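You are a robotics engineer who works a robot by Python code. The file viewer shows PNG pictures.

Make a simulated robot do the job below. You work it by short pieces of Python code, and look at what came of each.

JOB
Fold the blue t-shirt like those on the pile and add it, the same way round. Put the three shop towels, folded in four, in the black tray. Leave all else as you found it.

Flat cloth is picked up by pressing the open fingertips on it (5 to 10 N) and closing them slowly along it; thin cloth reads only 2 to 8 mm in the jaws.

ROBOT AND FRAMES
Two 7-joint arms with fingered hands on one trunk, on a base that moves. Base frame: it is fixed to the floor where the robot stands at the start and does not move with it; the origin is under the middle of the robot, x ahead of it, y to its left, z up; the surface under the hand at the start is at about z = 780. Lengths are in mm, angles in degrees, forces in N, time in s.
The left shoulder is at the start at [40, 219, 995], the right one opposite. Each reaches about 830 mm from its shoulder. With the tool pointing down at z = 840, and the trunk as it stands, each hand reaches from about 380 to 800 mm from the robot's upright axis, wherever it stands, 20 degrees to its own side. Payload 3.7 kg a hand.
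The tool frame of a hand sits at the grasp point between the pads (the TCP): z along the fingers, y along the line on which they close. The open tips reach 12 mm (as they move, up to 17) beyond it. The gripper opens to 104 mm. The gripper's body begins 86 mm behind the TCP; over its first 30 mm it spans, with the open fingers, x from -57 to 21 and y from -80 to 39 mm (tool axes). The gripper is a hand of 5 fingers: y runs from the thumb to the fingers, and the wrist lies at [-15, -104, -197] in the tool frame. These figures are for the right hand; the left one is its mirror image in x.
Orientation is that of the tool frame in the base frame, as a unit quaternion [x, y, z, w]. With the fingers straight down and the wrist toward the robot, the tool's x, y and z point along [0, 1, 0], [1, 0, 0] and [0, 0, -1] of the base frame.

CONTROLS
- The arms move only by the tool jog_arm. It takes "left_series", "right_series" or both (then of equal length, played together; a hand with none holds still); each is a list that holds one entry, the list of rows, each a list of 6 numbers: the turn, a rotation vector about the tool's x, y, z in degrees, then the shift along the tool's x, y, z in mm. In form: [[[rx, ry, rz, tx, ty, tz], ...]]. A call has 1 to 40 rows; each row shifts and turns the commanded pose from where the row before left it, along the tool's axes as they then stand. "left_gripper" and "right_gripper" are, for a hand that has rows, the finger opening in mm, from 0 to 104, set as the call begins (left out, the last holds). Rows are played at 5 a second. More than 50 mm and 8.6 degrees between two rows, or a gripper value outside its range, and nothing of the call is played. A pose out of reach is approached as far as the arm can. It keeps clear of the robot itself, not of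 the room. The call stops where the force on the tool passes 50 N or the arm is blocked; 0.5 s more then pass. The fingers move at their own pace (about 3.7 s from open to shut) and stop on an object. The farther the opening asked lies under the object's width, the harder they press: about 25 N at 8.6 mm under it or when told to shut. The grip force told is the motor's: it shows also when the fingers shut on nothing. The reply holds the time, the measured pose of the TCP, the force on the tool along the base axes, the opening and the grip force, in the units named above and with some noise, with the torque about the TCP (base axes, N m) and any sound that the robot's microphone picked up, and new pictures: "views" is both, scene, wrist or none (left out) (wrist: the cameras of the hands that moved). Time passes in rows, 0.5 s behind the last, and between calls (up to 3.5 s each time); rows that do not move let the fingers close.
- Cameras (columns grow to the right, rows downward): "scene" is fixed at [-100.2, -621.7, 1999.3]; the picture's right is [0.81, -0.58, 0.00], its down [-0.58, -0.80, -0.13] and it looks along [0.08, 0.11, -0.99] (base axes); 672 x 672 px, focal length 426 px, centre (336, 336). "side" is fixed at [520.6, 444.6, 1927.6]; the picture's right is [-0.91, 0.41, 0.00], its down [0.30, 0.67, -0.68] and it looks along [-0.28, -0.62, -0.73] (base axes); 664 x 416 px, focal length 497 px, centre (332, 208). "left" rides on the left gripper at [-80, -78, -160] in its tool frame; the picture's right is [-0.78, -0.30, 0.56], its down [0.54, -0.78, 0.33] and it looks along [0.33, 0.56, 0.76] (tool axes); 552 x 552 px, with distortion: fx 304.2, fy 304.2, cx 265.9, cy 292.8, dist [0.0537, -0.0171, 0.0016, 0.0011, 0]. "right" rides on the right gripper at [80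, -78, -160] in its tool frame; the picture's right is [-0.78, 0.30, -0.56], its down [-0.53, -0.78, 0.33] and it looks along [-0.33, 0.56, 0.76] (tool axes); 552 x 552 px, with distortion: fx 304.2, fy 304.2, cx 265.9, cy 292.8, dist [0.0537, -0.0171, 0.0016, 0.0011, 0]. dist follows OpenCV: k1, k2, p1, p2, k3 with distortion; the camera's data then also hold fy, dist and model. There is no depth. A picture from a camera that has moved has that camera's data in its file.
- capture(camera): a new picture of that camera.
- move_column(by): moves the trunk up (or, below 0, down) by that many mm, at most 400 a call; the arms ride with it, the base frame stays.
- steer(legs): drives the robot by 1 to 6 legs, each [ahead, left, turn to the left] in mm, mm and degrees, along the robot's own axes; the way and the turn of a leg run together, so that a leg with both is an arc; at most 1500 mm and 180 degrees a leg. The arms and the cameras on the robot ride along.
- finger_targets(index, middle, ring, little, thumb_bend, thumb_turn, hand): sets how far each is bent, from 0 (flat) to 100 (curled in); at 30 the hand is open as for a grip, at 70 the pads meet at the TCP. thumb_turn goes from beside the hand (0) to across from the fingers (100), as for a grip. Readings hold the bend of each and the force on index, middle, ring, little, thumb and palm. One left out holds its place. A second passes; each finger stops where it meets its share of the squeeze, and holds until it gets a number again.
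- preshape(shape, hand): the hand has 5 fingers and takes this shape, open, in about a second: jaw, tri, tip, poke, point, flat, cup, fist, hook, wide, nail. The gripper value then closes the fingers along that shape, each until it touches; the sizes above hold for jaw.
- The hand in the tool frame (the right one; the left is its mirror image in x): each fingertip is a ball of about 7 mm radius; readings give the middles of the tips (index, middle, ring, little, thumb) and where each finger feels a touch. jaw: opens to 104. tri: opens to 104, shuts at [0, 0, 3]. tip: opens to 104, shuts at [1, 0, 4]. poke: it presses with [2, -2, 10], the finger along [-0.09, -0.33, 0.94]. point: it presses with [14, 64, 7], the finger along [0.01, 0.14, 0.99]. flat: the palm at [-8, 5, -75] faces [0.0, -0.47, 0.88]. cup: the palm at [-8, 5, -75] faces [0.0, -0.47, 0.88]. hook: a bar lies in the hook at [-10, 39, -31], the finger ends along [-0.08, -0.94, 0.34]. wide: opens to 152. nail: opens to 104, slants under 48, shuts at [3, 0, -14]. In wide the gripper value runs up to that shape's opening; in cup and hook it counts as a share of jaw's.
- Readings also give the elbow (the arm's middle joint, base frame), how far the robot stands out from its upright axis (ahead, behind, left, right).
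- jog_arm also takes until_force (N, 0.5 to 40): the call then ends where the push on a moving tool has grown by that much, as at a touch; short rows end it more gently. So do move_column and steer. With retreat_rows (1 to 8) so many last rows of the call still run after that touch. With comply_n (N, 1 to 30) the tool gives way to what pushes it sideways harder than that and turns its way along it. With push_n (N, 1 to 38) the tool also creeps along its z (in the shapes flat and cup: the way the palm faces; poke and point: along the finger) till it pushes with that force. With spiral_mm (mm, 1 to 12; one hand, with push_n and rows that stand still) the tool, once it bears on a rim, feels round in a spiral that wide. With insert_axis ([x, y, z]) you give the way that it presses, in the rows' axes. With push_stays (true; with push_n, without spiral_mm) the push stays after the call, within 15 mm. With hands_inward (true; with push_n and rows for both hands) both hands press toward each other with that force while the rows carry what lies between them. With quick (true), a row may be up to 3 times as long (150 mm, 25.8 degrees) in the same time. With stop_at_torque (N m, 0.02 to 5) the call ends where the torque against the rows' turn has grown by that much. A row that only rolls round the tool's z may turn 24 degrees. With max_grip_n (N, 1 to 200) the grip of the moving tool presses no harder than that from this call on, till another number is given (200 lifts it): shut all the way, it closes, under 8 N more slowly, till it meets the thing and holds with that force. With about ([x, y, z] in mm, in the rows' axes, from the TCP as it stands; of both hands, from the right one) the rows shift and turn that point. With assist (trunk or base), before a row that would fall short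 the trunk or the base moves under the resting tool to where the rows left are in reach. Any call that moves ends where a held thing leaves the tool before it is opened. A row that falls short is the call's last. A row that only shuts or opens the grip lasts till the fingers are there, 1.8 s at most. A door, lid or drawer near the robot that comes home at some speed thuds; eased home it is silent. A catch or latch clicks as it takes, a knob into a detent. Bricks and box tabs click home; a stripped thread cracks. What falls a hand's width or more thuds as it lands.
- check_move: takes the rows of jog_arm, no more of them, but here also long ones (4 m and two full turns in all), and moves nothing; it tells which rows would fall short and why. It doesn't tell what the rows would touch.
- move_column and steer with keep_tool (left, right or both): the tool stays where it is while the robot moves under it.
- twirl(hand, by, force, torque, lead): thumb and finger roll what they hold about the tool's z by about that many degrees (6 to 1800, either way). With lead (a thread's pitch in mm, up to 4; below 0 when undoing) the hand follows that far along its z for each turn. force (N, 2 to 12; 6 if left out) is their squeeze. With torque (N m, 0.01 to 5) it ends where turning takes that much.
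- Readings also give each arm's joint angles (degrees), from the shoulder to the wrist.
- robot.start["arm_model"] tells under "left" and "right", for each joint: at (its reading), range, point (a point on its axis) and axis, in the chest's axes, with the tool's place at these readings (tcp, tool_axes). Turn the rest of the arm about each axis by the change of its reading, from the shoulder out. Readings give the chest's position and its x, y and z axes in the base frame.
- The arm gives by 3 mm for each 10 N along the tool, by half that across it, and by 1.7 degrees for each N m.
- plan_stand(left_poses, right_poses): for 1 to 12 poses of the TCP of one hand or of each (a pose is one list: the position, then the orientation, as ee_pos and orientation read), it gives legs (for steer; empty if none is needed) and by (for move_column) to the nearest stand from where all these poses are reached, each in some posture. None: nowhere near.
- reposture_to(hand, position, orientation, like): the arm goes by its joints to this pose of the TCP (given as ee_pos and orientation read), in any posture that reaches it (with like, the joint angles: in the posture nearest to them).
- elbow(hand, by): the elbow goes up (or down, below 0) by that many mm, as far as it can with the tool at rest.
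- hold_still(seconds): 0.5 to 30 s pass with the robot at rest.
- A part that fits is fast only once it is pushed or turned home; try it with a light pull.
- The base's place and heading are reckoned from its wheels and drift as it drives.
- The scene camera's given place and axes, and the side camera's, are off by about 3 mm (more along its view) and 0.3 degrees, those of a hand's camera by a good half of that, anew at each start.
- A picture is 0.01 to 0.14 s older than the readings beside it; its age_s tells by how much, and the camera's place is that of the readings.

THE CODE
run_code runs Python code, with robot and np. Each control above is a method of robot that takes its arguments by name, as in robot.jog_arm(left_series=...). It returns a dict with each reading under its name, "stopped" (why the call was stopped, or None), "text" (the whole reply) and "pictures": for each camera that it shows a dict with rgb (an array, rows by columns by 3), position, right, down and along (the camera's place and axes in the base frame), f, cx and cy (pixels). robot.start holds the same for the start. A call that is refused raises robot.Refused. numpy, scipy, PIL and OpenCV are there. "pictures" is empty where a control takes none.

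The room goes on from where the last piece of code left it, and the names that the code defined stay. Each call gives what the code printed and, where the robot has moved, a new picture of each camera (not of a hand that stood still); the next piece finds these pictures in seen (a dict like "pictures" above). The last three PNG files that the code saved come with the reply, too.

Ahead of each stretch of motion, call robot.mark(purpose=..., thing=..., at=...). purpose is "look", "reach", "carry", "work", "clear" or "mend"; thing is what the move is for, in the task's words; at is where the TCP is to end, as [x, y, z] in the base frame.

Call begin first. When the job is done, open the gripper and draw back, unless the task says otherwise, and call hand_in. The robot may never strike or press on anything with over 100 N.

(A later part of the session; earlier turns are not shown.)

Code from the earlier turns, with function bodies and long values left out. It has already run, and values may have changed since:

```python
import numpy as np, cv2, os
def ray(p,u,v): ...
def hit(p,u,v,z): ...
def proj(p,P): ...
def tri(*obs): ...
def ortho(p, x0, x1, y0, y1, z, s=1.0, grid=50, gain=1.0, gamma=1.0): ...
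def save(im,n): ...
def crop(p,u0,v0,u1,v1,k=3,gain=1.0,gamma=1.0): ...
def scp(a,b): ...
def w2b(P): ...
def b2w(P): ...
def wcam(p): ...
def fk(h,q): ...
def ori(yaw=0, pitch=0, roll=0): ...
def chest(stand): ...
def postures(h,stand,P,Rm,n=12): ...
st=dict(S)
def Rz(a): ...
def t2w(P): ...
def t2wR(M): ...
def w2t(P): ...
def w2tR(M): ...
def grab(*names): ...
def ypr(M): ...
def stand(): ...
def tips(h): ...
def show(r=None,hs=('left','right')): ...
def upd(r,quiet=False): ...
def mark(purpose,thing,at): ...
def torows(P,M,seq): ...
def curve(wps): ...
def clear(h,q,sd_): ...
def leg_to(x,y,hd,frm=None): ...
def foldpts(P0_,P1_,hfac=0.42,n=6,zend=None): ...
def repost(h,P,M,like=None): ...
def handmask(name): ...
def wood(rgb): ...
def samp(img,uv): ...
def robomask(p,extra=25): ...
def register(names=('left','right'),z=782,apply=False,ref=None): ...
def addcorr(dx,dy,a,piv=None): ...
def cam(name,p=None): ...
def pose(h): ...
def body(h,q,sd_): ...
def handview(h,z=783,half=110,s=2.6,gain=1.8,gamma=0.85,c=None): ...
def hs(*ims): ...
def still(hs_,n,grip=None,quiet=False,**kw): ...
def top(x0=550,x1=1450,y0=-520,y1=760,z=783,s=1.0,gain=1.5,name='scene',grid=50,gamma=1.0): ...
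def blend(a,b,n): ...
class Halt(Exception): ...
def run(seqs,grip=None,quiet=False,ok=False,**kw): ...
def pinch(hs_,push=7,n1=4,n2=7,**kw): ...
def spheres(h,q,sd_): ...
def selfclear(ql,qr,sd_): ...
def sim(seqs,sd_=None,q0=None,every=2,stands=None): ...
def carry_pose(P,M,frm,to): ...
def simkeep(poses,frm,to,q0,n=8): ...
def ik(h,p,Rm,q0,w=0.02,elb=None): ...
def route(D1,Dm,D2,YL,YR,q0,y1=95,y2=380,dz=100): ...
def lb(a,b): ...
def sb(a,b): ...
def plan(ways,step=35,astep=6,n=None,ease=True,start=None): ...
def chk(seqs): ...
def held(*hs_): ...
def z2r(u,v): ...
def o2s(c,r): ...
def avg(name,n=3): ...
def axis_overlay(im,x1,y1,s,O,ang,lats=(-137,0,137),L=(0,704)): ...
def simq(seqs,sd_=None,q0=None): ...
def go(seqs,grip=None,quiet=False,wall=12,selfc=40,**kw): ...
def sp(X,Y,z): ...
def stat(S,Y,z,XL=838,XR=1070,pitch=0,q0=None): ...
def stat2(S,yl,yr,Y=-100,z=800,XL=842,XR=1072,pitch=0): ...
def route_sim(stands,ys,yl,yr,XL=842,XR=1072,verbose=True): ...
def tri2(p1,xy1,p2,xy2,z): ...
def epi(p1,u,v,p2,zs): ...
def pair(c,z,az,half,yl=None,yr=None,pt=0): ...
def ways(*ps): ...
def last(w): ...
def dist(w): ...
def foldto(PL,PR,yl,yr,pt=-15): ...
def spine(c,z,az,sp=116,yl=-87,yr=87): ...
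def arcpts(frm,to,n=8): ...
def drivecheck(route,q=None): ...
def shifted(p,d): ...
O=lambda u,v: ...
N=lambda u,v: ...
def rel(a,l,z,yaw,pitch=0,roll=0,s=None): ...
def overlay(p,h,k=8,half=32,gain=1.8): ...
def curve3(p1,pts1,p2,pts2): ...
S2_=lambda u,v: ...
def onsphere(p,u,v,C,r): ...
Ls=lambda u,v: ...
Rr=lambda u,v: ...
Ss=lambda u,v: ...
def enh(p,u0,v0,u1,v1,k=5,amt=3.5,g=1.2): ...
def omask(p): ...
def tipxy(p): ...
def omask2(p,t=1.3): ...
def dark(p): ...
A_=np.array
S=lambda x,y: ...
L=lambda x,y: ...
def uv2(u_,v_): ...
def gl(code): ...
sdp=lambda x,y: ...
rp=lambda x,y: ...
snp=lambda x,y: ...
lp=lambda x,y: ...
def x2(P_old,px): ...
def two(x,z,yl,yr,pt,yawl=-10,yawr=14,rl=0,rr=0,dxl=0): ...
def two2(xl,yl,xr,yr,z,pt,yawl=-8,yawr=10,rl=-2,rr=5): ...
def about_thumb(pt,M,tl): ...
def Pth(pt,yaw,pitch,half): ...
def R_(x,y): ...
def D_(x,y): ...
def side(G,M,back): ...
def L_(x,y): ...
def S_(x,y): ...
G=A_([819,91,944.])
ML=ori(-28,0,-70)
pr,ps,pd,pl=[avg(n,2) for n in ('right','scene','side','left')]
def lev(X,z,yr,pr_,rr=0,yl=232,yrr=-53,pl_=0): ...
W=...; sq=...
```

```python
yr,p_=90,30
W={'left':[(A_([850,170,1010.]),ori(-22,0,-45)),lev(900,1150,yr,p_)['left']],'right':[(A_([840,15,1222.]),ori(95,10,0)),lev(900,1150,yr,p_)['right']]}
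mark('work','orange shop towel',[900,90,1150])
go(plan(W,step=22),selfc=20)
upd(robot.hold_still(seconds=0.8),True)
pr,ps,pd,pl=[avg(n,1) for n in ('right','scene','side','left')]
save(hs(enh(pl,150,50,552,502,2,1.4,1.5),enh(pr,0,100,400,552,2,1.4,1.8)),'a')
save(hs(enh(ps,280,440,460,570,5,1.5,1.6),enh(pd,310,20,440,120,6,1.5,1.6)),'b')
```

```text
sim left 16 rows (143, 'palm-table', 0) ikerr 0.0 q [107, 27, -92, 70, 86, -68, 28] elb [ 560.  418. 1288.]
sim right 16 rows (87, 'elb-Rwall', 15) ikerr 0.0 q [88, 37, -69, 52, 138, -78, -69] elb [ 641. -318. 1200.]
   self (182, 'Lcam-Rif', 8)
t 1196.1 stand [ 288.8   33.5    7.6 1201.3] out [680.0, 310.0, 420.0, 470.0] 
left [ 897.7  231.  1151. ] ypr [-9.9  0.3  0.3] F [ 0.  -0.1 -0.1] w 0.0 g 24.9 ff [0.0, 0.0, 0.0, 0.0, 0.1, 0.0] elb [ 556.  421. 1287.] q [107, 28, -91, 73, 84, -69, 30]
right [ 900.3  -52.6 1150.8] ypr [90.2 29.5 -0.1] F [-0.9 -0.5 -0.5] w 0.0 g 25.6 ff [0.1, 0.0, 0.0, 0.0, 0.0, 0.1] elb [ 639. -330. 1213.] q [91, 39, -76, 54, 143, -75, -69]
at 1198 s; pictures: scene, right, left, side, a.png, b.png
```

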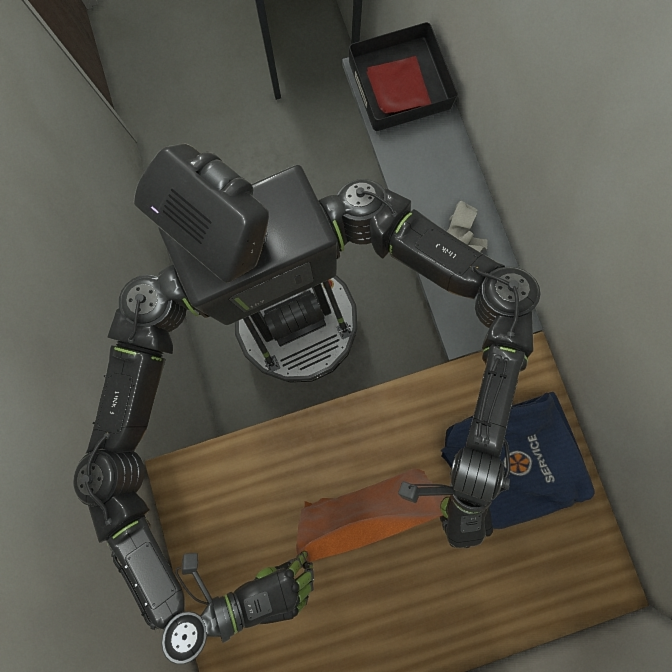

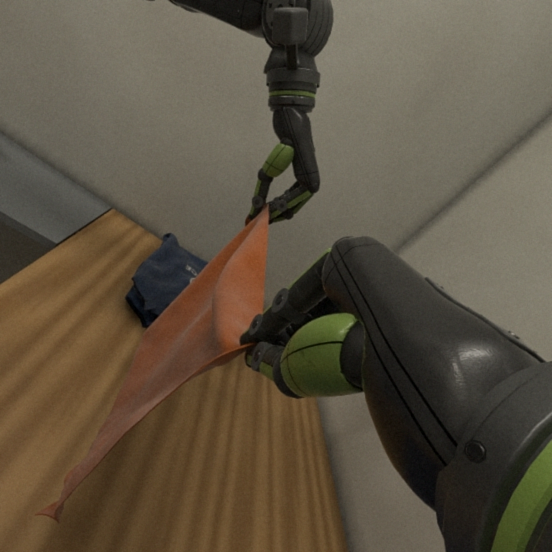

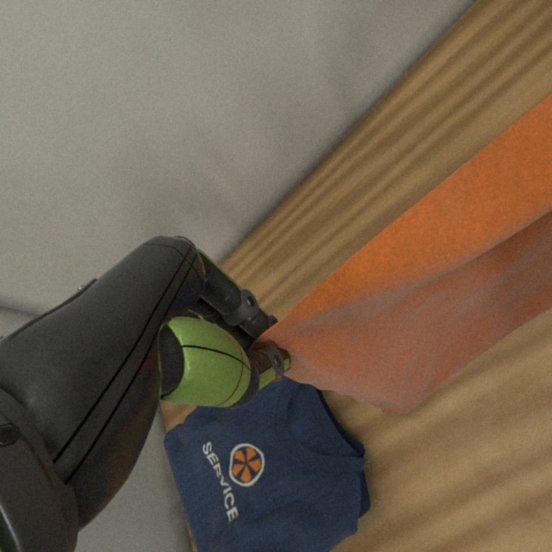

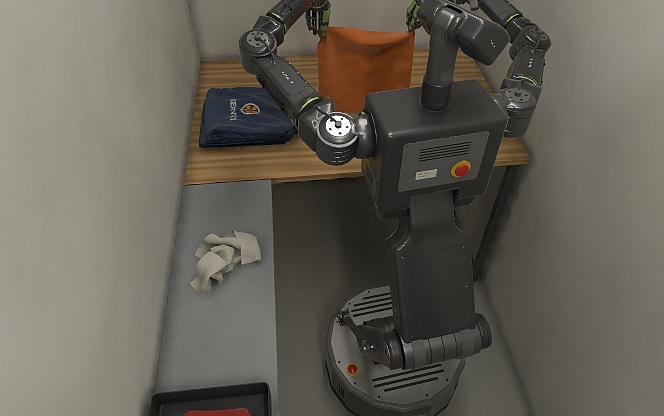

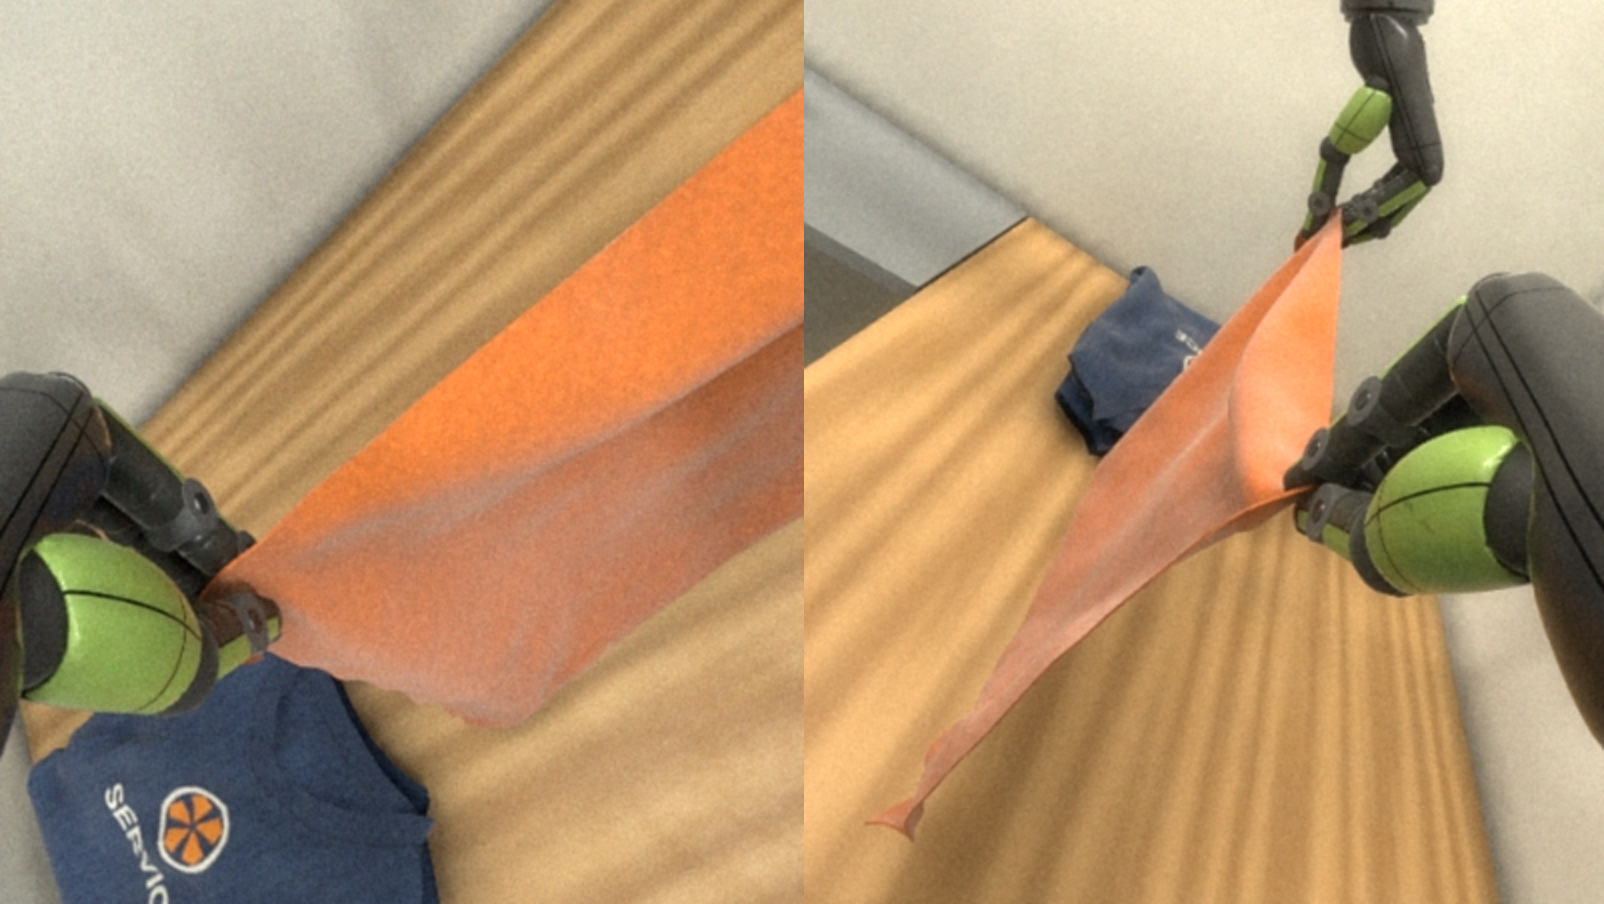

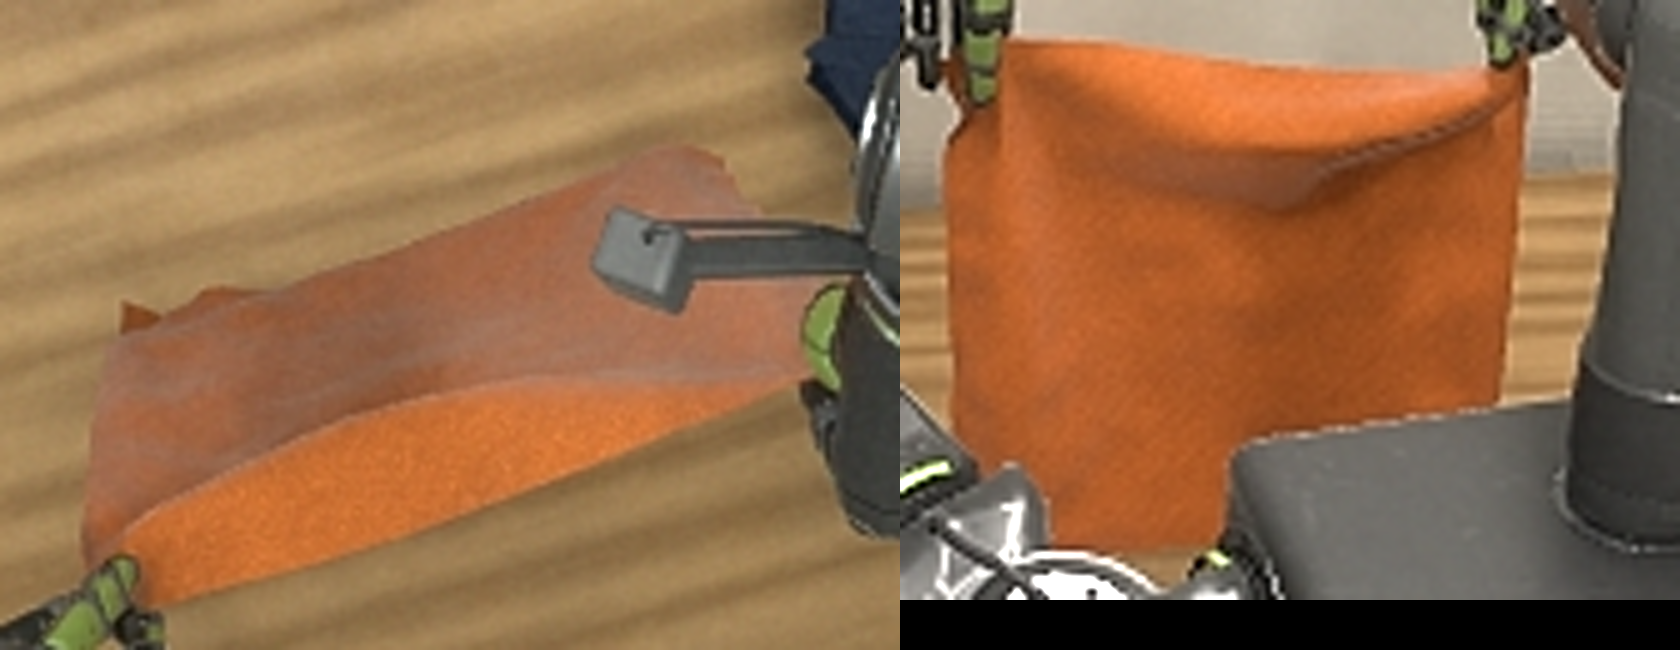

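```python
pr,ps,pd,pl=[avg(n,2) for n in ('right','scene','side','left')]
print('B tip',tri((pr,33,513),(ps,304.3,500.0)))
save(hs(enh(pr,10,440,130,540,6,1.6,1.8),enh(ps,290,480,340,530,12,1.6,1.6)),'a')
save(hs(enh(pl,330,350,470,440,6,1.6,1.5),enh(ps,395,455,445,500,12,1.6,1.6)),'b')
for q in [(336,111),(348,111),(362,110)]:
    o,d=ray(pd,*q);print(q,[(o+d*(x-o[0])/d[0]).round().tolist() for x in (860,875,890)])
```

```text
B tip (array([854.7, -59.8, 892.3]), [1.8, 1.8])
(336, 111) [[860.0, 186.0, 874.0], [875.0, 184.0, 863.0], [890.0, 182.0, 852.0]]
(348, 111) [[860.0, 143.0, 870.0], [875.0, 140.0, 859.0], [890.0, 138.0, 848.0]]
(362, 110) [[860.0, 92.0, 871.0], [875.0, 89.0, 860.0], [890.0, 87.0, 849.0]]
at 1198 s; pictures: a.png, b.png
```

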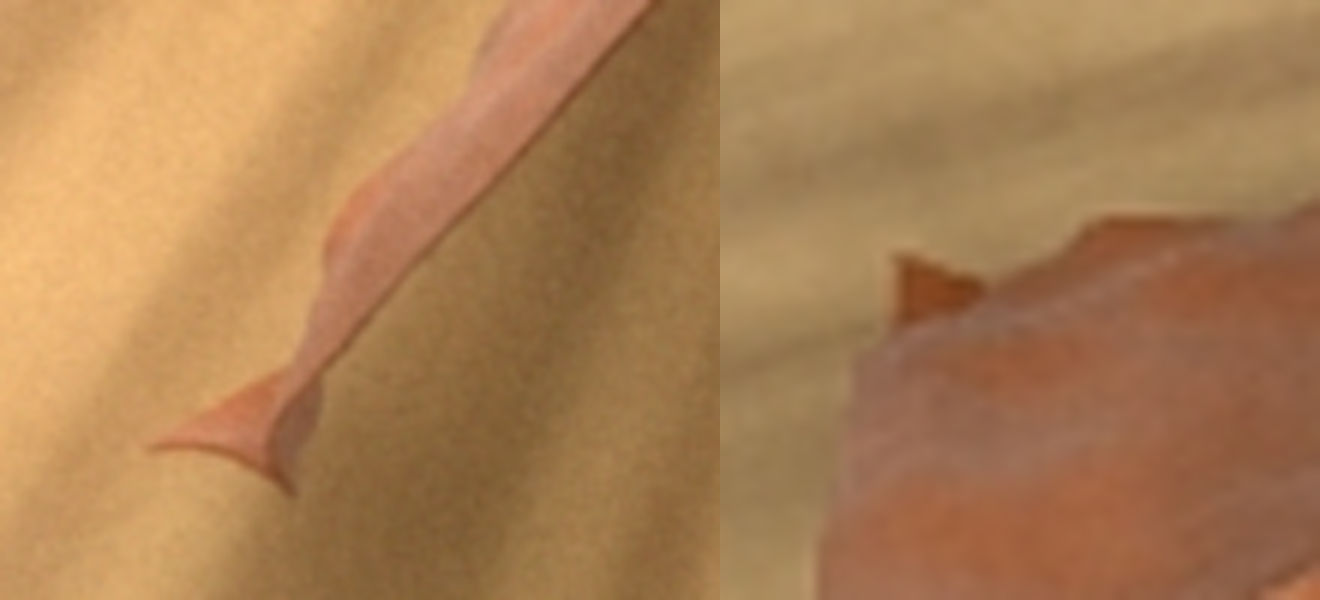

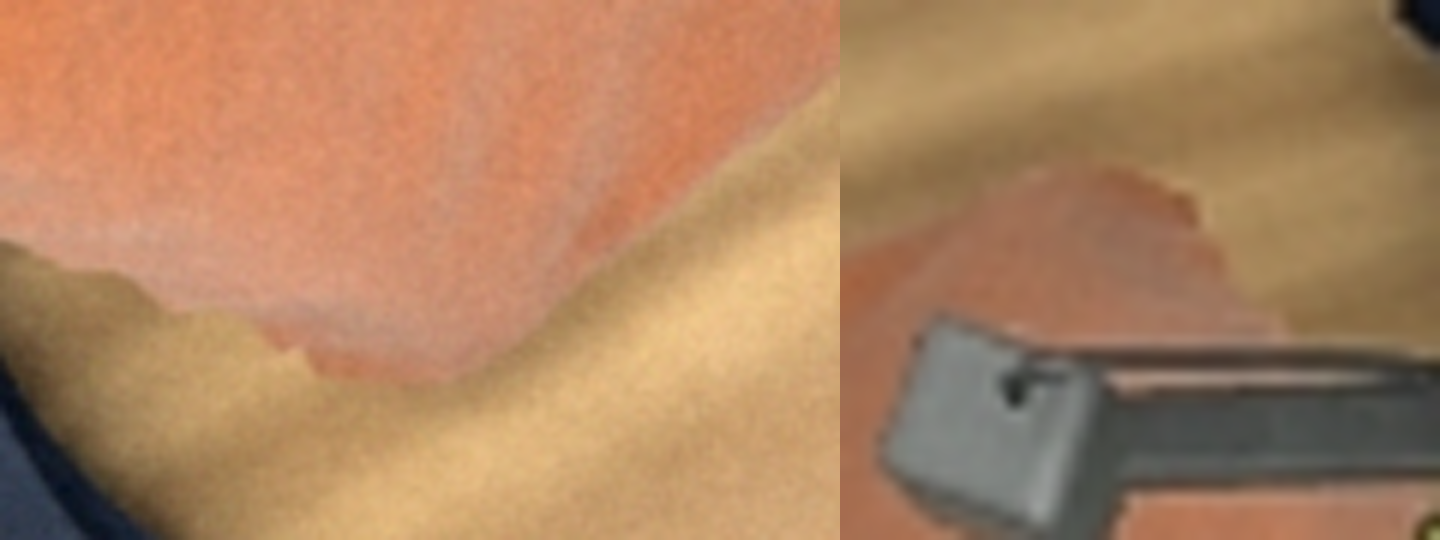

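```python
def tw(X,z,pl_,rr,yr=85,pr_=30,yl=228,yrr=-62,dxr=0,yawl=-10): return {'left':(A_([X,yl,z],float),ori(yawl,pl_,0)),'right':(A_([X+dxr,yrr,z],float),ori(yr,pr_,rr))}
def test(Xb):
    P=[tw(Xb+35,1095,15,-22),tw(Xb+20,1068,15,-22),tw(Xb-15,1048,15,-22),tw(Xb-80,1010,18,-20),tw(Xb-150,955,18,-15),tw(Xb-205,903,15,-10),
       tw(Xb-150,901,0,-8),tw(Xb-85,875,-12,-5),tw(Xb-20,815,-22,-5)]
    sq=plan(ways(*P),step=24);q,t,c,s_,e=simq(sq);print(Xb,t)
for Xb in (900,930,960): test(Xb)
```

```text
900 sim left 31 rows (85, 'palm-table', 30) ikerr 0.0 q [74, 11, -92, 40, 80, -60, 15] elb [ 594.  337. 1115.]
sim right 31 rows (-40, 'elb-Rwall', 18) ikerr 0.0 q [52, 32, -62, 43, 138, -63, -106] elb [ 600. -301. 1040.]
   self (140, 'Lwr-chest', 18)

930 sim left 31 rows (86, 'palm-table', 30) ikerr 3.3 q [74, -5, -86, 8, 84, -60, -5] elb [ 605.  252. 1116.]
sim right 31 rows (-30, 'elb-Rwall', 18) ikerr 0.0 q [59, 21, -62, 18, 138, -74, -114] elb [ 631. -239. 1055.]
   self (168, 'Lwr-chest', 18)

960 sim left 32 rows (93, 'palm-table', 31) ikerr 27.1 q [74, -5, -86, 8, 83, -57, -5] elb [ 606.  251. 1118.]
sim right 32 rows (-19, 'elb-Rwall', 20) ikerr 19.7 q [62, 16, -62, 8, 137, -75, -116] elb [ 643. -212. 1068.]
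   self (179, 'Lelb-chest', 31)
at 1198 s; pictures: none, as the robot has not moved
```

```python
def path(Xb,yn,pn,rn,yf=85,pf=25):
    return [tw(Xb+35,1095,15,-15,88,25),tw(Xb+20,1068,15,-15,90,22),tw(Xb-15,1048,15,-15,92,20),tw(Xb-80,1010,18,(rn-15)/2,(92+yn)/2,(20+pn)/2),tw(Xb-150,955,18,rn,yn,pn),tw(Xb-205,903,15,rn,yn,pn),
       tw(Xb-150,901,0,rn,yn,pn),tw(Xb-85,875,-10,(rn-8)/2,(yn+yf)/2,(pn+pf)/2),tw(Xb-20,815,-18,-8,yf,pf)]
for a in [(920,105,5,0),(920,115,0,0),(920,100,0,5),(920,110,-5,10),(920,90,-10,0)]:
    sq=plan(ways(*path(*a)),step=24);q,t,c,s_,e=simq(sq);print(a,t)
```

```text
(920, 105, 5, 0) sim left 31 rows (87, 'palm-table', 30) ikerr 0.0 q [74, 9, -91, 37, 79, -56, 13] elb [ 596.  329. 1113.]
sim right 31 rows (19, 'elb-Rwall', 18) ikerr 0.0 q [57, 31, -69, 41, 138, -60, -106] elb [ 612. -293. 1054.]
   self (157, 'Lwr-chest', 18)

(920, 115, 0, 0) sim left 31 rows (87, 'palm-table', 30) ikerr 0.0 q [74, 9, -91, 37, 79, -56, 13] elb [ 596.  329. 1113.]
sim right 31 rows (37, 'elb-Rwall', 18) ikerr 0.0 q [57, 31, -69, 41, 138, -60, -106] elb [ 612. -293. 1054.]
   self (156, 'Lwr-chest', 18)

(920, 100, 0, 5) sim left 31 rows (87, 'palm-table', 30) ikerr 0.0 q [74, 9, -91, 37, 79, -56, 13] elb [ 596.  329. 1113.]
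sim right 31 rows (28, 'elb-Rwall', 18) ikerr 0.0 q [57, 31, -69, 41, 138, -60, -106] elb [ 612. -293. 1054.]
   self (157, 'Lwr-chest', 18)

(920, 110, -5, 10) sim left 32 rows (87, 'palm-table', 31) ikerr 0.0 q [74, 9, -91, 37, 79, -56, 13] elb [ 596.  329. 1113.]
sim right 32 rows (61, 'elb-Rwall', 8) ikerr 0.0 q [57, 31, -69, 41, 138, -60, -106] elb [ 612. -293. 1054.]
   self (158, 'Lwr-chest', 18)

(920, 90, -10, 0) sim left 31 rows (87, 'palm-table', 30) ikerr 0.0 q [74, 9, -91, 37, 79, -56, 13] elb [ 596.  329. 1113.]
sim right 31 rows (29, 'elb-Rwall', 18) ikerr 0.0 q [56, 31, -66, 41, 135, -60, -106] elb [ 611. -292. 1051.]
   self (157, 'Lwr-chest', 18)
at 1198 s; pictures: none, as the robot has not moved
```

```python
def tw(X,z,pl_,rr,yr=85,pr_=30,yl=226,yrr=-59,dxr=0,yawl=-10): return {'left':(A_([X,yl,z],float),ori(yawl,pl_,0)),'right':(A_([X+dxr,yrr,z],float),ori(yr,pr_,rr))}
P=path(925,110,-3,8)
mark('work','orange shop towel',[720,85,903])
go(plan(ways(*P[:6]),step=22),selfc=20)
pr,ps,pd,pl=[avg(n,2) for n in ('right','scene','side','left')]
save(ortho(ps,620,1050,-200,380,783,2.2,50,1.5),'a')
save(hs(enh(pl,100,50,552,502,2,1.3,1.5),enh(pr,0,100,400,552,2,1.3,1.8)),'b')
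```

```text
sim left 22 rows (137, 'elb-Lwall', 21) ikerr 0.0 q [71, 54, -99, 127, 14, -59, 80] elb [ 457.  525. 1133.]
sim right 22 rows (56, 'elb-Rwall', 21) ikerr 0.0 q [79, 46, -92, 93, 116, -68, -62] elb [ 614. -357. 1156.]
   self (159, 'Lwr-chest', 21)
t 1203.1 stand [ 288.8   33.5    7.6 1201. ] out [540.0, 320.0, 540.0, 500.0] 
left [719.5 226.4 902.3] ypr [-10.2  15.2   0.1] F [ 0.2 -0.3  0.4] w 0.0 g 25.4 ff [0.0, 0.0, 0.1, 0.1, 0.1, 0.0] elb [ 455.  524. 1140.] q [73, 55, -101, 128, 13, -58, 81]
right [720.6 -57.5 903.1] ypr [109.8  -2.8   7.9] F [-0.8  0.5 -0.7] w 0.0 g 25.3 ff [0.0, 0.0, 0.0, 0.2, 0.1, 0.1] elb [ 618. -360. 1164.] q [81, 45, -96, 94, 117, -66, -61]
at 1203 s; pictures: scene, right, left, side, a.png, b.png
```

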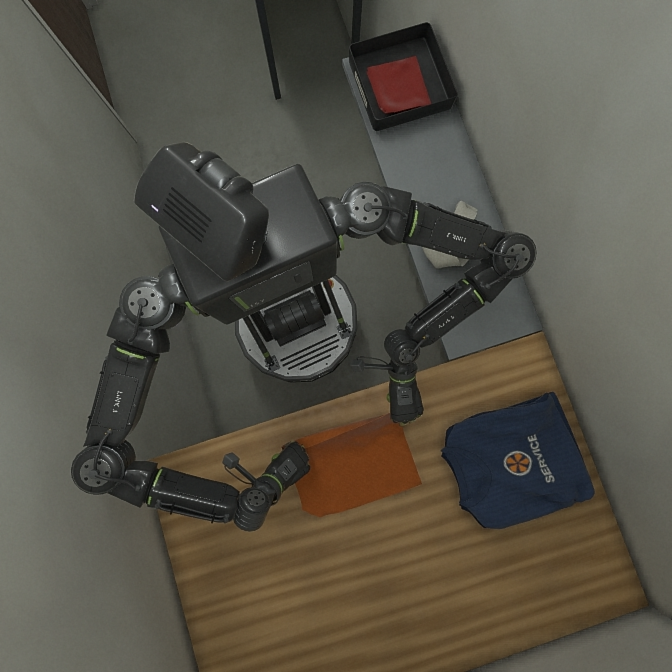

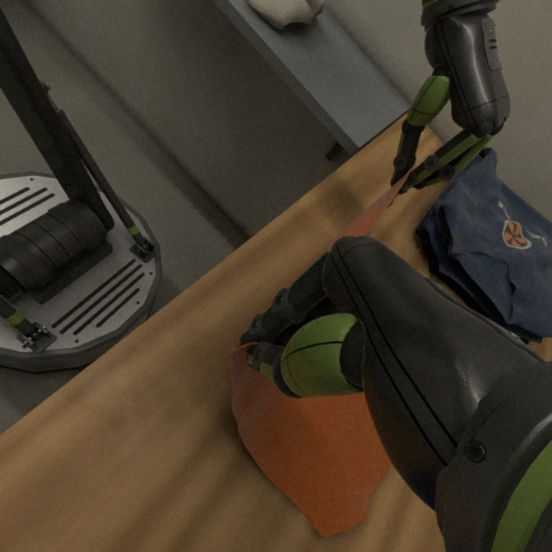

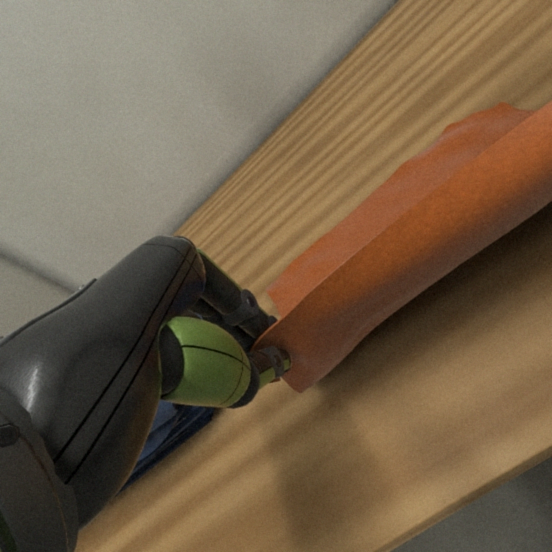

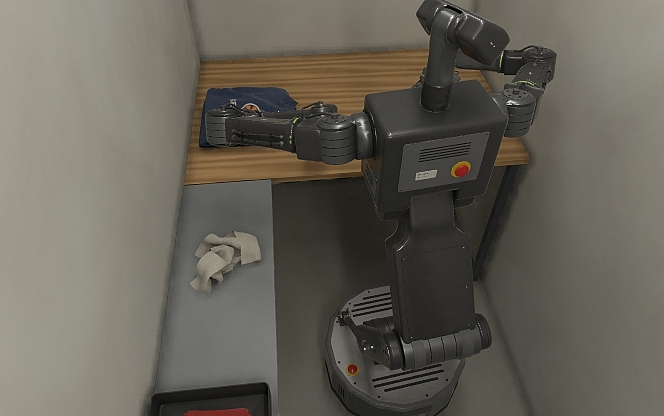

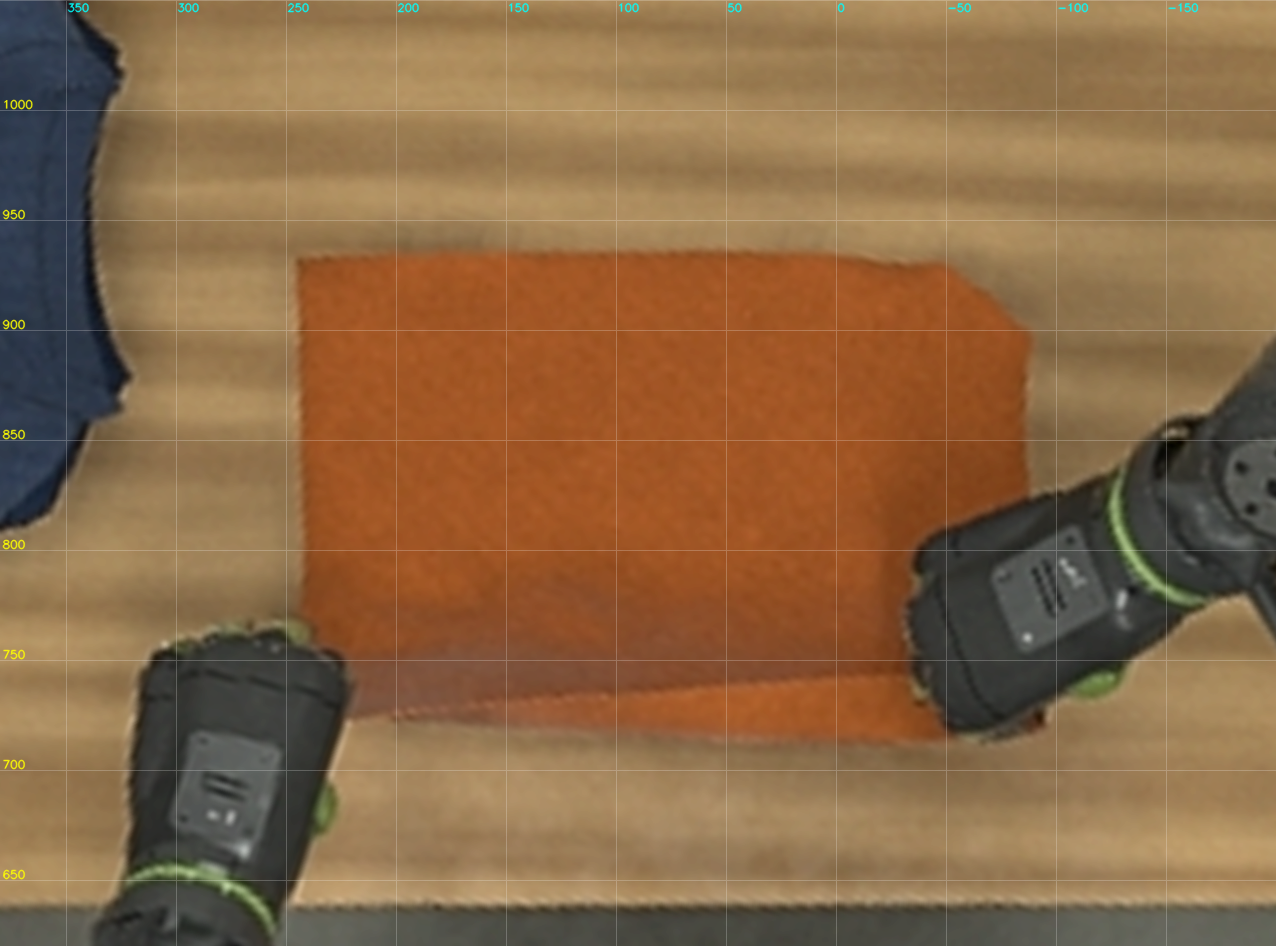

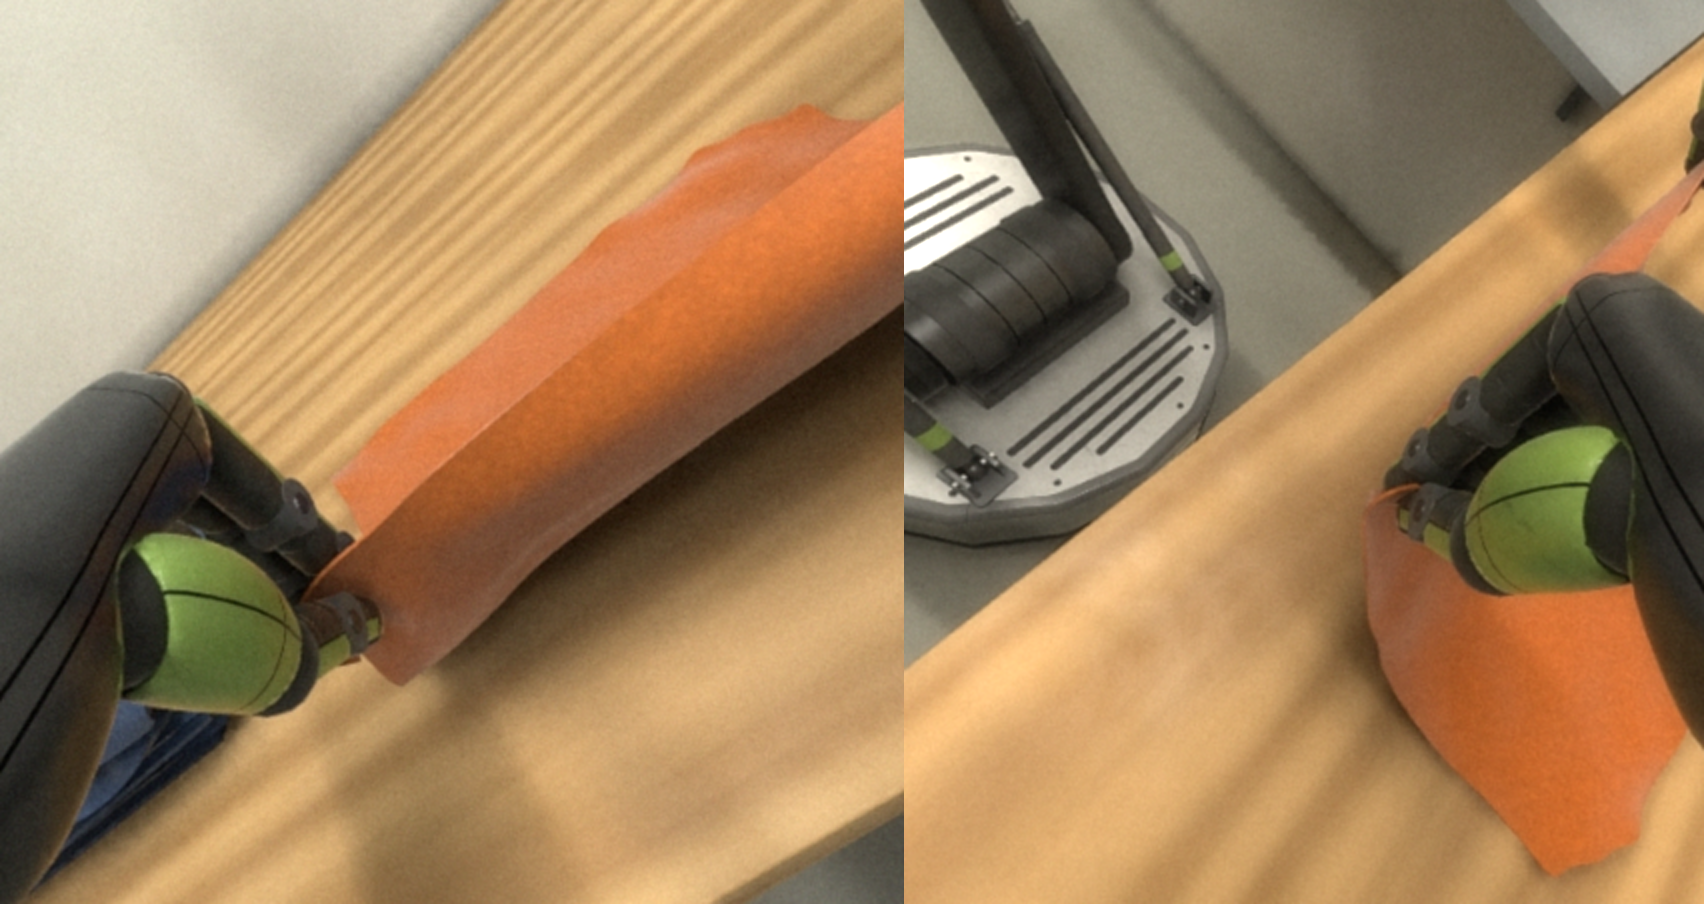

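```python
P2=[tw(775,903,2,5,106,2,224,-62),tw(845,880,-10,-2,96,14,223,-66),tw(898,830,-18,-6,88,24,223,-68)]
mark('work','orange shop towel',[917,78,806])
go(plan(ways(*P2),step=18),selfc=20)
pr,ps,pd,pl=[avg(n,2) for n in ('right','scene','side','left')]
save(ortho(ps,700,1000,-200,380,790,2.2,50,1.5),'a')
save(hs(enh(pl,100,100,552,552,2,1.3,1.5),enh(pr,0,100,400,552,2,1.3,1.8)),'b')
```

```text
sim left 14 rows (102, 'palm-table', 13) ikerr 0.0 q [76, 11, -94, 41, 81, -57, 16] elb [ 597.  337. 1124.]
sim right 14 rows (57, 'elb-Rwall', 0) ikerr 0.0 q [60, 31, -71, 39, 138, -65, -105] elb [ 621. -291. 1067.]
   self (170, 'Lwr-chest', 0)
t 1207.0 stand [ 288.7   33.5    7.6 1201. ] out [700.0, 320.0, 340.0, 440.0] 
left [898.8 222.7 829.5] ypr [ -9.9 -18.1  -0.1] F [ 0.4 -1.3 -0.2] w 0.0 g 24.8 ff [0.1, 0.1, 0.0, 0.0, 0.0, 0.1] elb [ 597.  342. 1133.] q [78, 12, -98, 44, 84, -56, 17]
right [898.6 -67.4 830.3] ypr [88.3 24.1 -5.9] F [-1.2 -0.6 -0.4] w 0.0 g 24.9 ff [0.1, 0.0, 0.0, 0.1, 0.1, 0.0] elb [ 620. -301. 1068.] q [60, 32, -73, 42, 139, -63, -104]
at 1207 s; pictures: scene, right, left, side, a.png, b.png
```

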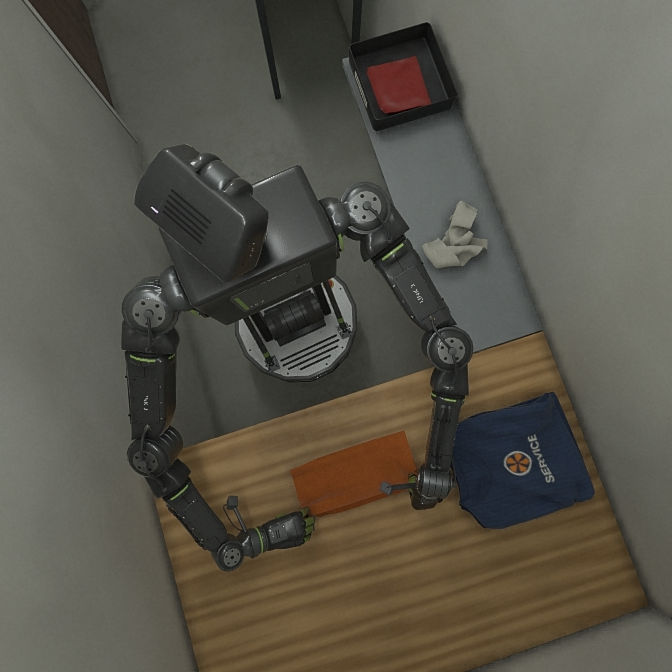

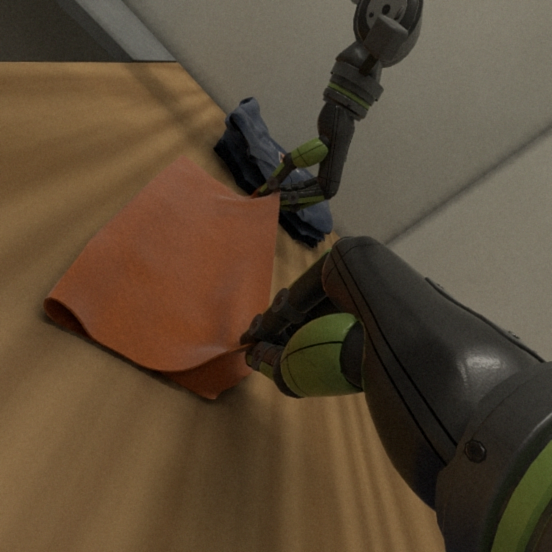

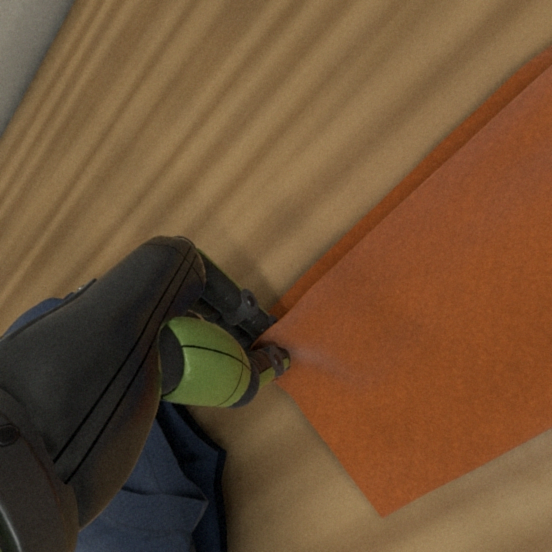

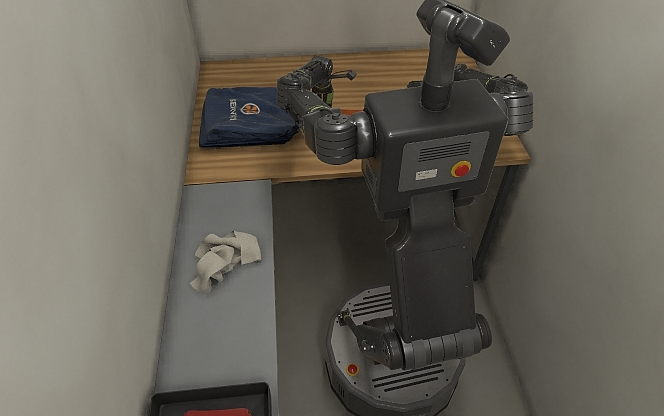

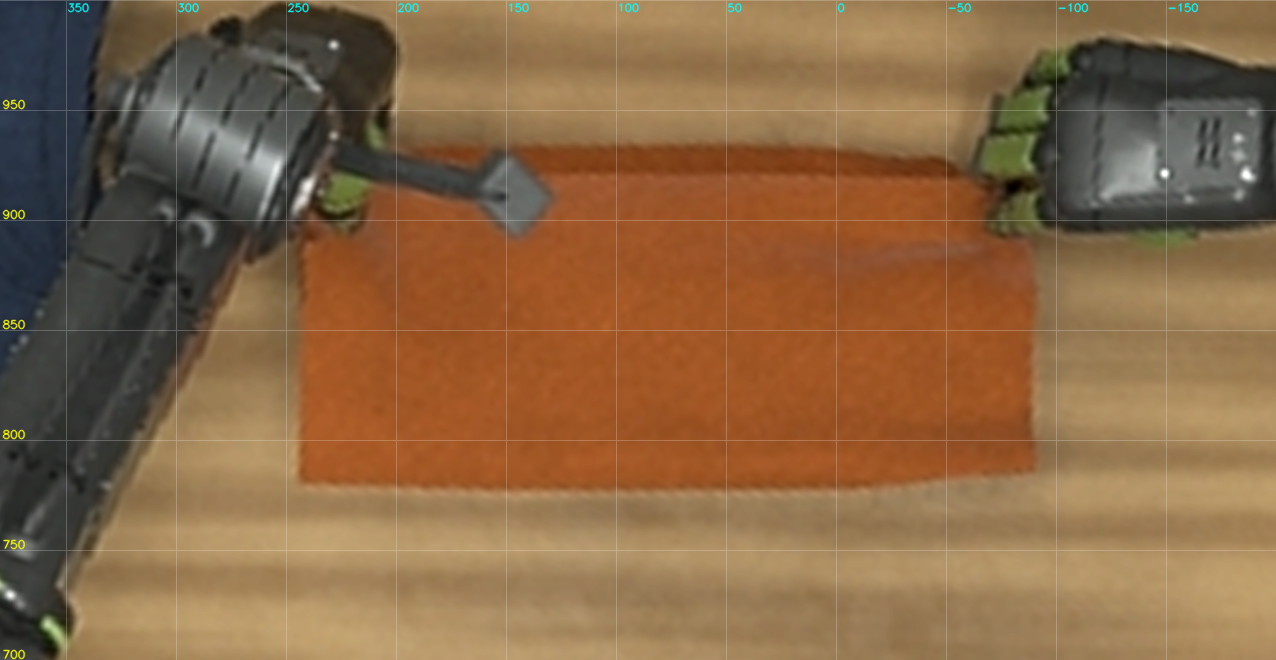

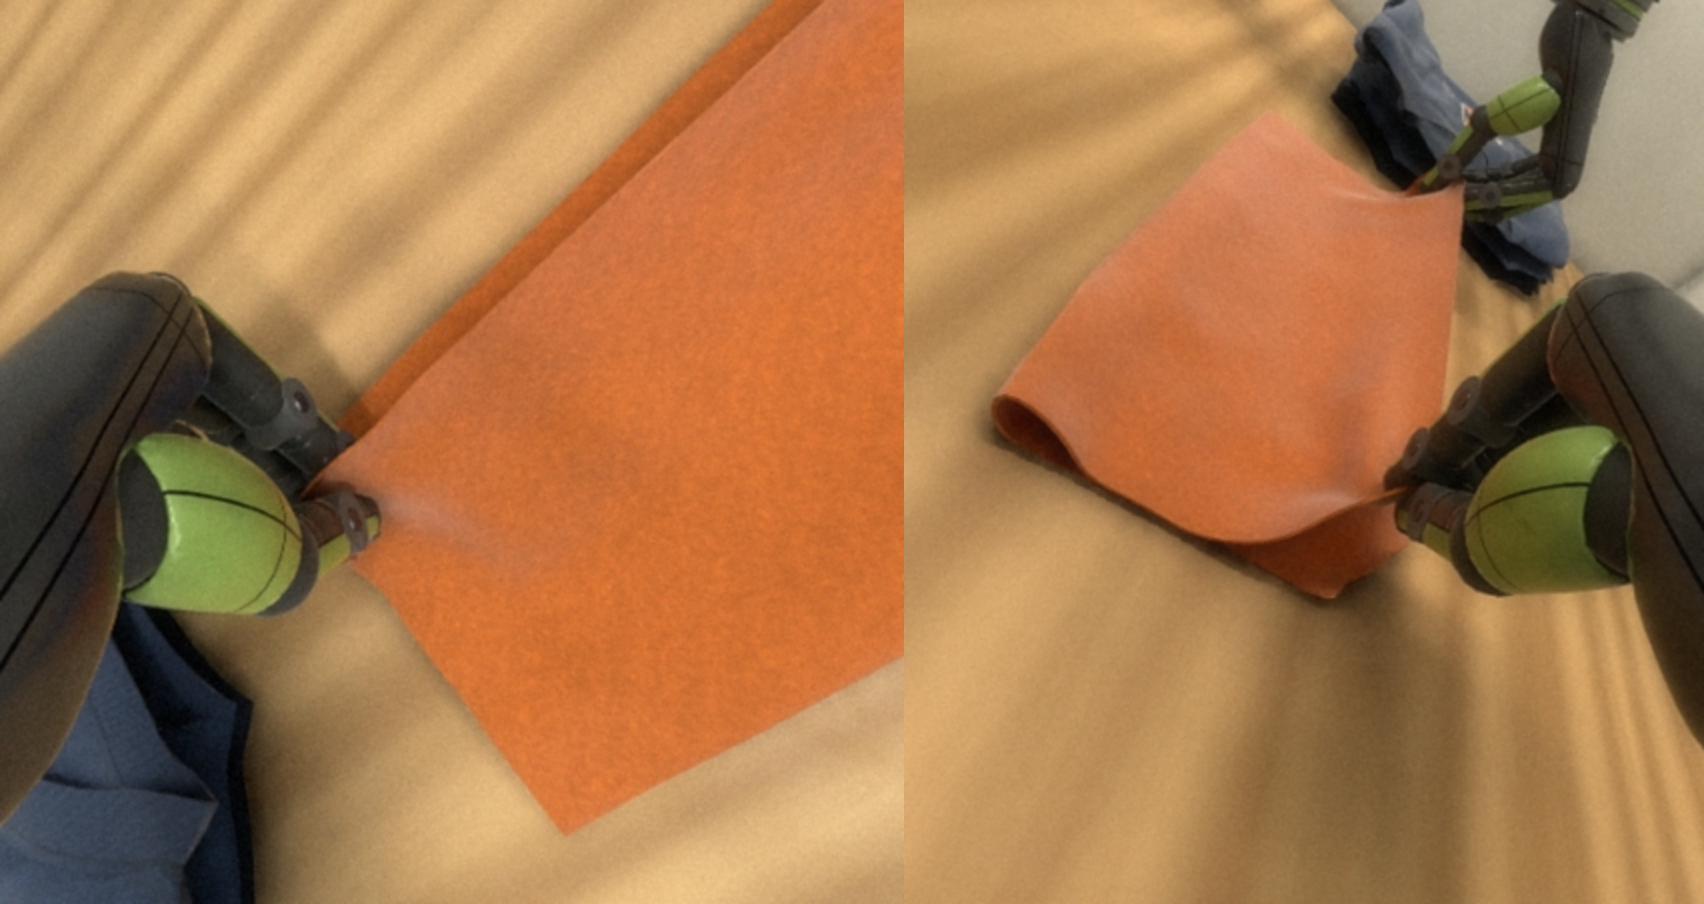

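```python
go(plan(ways(tw(912,808,-22,-6,88,26,223,-68,dxr=-2)),step=10),selfc=20)
mark('clear','orange shop towel',[900,78,900])
still(['left','right'],3,{'left':24,'right':24},quiet=True)
W={'left':[(A_([930,223,812.]),ori(-10,-16,0)),(A_([940,223,850.]),ori(-10,-4,0))],'right':[(A_([912,-88,812.]),ori(88,24,-6)),(A_([908,-100,850.]),ori(88,18,-6))]}
sq=plan(W,step=12);q,t,c,s_,e=simq(sq);print(t)
if e<1.5 and c>12: run(sq)
pr,ps,pd,pl=[avg(n,2) for n in ('right','scene','side','left')]
save(ortho(ps,700,1000,-200,380,790,2.2,50,1.5),'a')
save(hs(enh(pl,100,100,552,552,2,1.3,1.5),enh(pr,0,100,400,552,2,1.3,1.8)),'b')
```

```text
sim left 4 rows (80, 'palm-table', 3) ikerr 6.6 q [74, -5, -92, 8, 89, -58, -4] elb [ 604.  249. 1113.]
sim right 4 rows (69, 'palm-table', 3) ikerr 0.6 q [62, 17, -67, 8, 138, -78, -118] elb [ 641. -214. 1066.]
   self (178, 'Lelb-chest', 3)
Traceback (most recent call last):
  File "code409", line 1, in <module>
    go(plan(ways(tw(912,808,-22,-6,88,26,223,-68,dxr=-2)),step=10),selfc=20)
    ~~^^^^^^^^^^^^^^^^^^^^^^^^^^^^^^^^^^^^^^^^^^^^^^^^^^^^^^^^^^^^^^^^^^^^^^
  File "code121", line 11, in go
    if c<wall or s_<selfc or e>1.5: raise Halt('predicted too tight')
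                                    ^^^^^^^^^^^^^^^^^^^^^^^^^^^^^^^^^
Halt: predicted too tight
at 1207 s; pictures: none, as the robot has not moved
```

```python
go(plan(ways(tw(912,808,-13,-12,88,24,223,-68,dxr=-2)),step=10),selfc=20)
mark('clear','orange shop towel',[900,78,900])
still(['left','right'],3,{'left':24,'right':24},quiet=True)
W={'left':[(A_([930,223,813.]),ori(-10,-6,0)),(A_([940,223,855.]),ori(-10,2,0))],'right':[(A_([912,-88,813.]),ori(88,22,-12)),(A_([908,-100,855.]),ori(88,16,-10))]}
go(plan(W,step=12))
pr,ps,pd,pl=[avg(n,2) for n in ('right','scene','side','left')]
save(ortho(ps,700,1000,-200,380,790,2.2,50,1.5),'a')
save(hs(enh(pl,100,100,552,552,2,1.3,1.5),enh(pr,0,100,400,552,2,1.3,1.8)),'b')
```

```text
sim left 4 rows (82, 'palm-table', 3) ikerr 0.0 q [75, 10, -97, 39, 81, -49, 16] elb [ 595.  334. 1115.]
sim right 4 rows (71, 'palm-table', 3) ikerr 0.0 q [58, 28, -69, 33, 138, -64, -114] elb [ 620. -276. 1055.]
   self (198, 'Lcam-Rif', 0)
t 1208.5 stand [ 288.8   33.5    7.6 1201. ] out [710.0, 320.0, 340.0, 430.0] 
left [911.6 223.  807.6] ypr [ -9.8 -12.9   0.1] F [-0.1 -1.2  0.2] w 0.0 g 25.0 ff [0.0, 0.1, 0.0, 0.0, 0.0, 0.1] elb [ 594.  342. 1119.] q [75, 12, -99, 43, 80, -48, 19]
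right [910.2 -68.4 807.9] ypr [ 88.2  23.8 -12.2] F [-1.2 -0.4 -1.1] w 0.0 g 25.0 ff [0.0, 0.0, 0.1, 0.0, 0.0, 0.0] elb [ 618. -292. 1056.] q [58, 30, -70, 38, 139, -61, -112]
sim left 8 rows (82, 'palm-table', 0) ikerr 0.0 q [78, 19, -100, 56, 66, -38, 34] elb [ 585.  381. 1135.]
sim right 8 rows (72, 'palm-table', 0) ikerr 0.0 q [64, 38, -75, 50, 132, -59, -98] elb [ 616. -324. 1093.]
   self (205, 'Lcam-Rif', 0)
t 1212.0 stand [ 288.8   33.5    7.6 1201.6] out [730.0, 310.0, 380.0, 480.0] 
left [940.1 223.5 855.1] ypr [-10.    1.9  -0.3] F [-0.   0.1 -0.1] w 24.4 g 0.0 ff [0.1, 0.0, 0.0, 0.0, 0.0, 0.0] elb [ 583.  385. 1142.] q [79, 20, -102, 58, 67, -37, 35]
right [ 907.5 -100.3  855.3] ypr [ 87.9  16.  -10.2] F [-0.6 -0.4 -0.6] w 25.2 g 0.0 ff [0.0, 0.0, 0.0, 0.0, 0.0, 0.0] elb [ 616. -336. 1098.] q [65, 40, -78, 54, 133, -57, -97]
at 1212 s; pictures: scene, right, left, side, a.png, b.png
```

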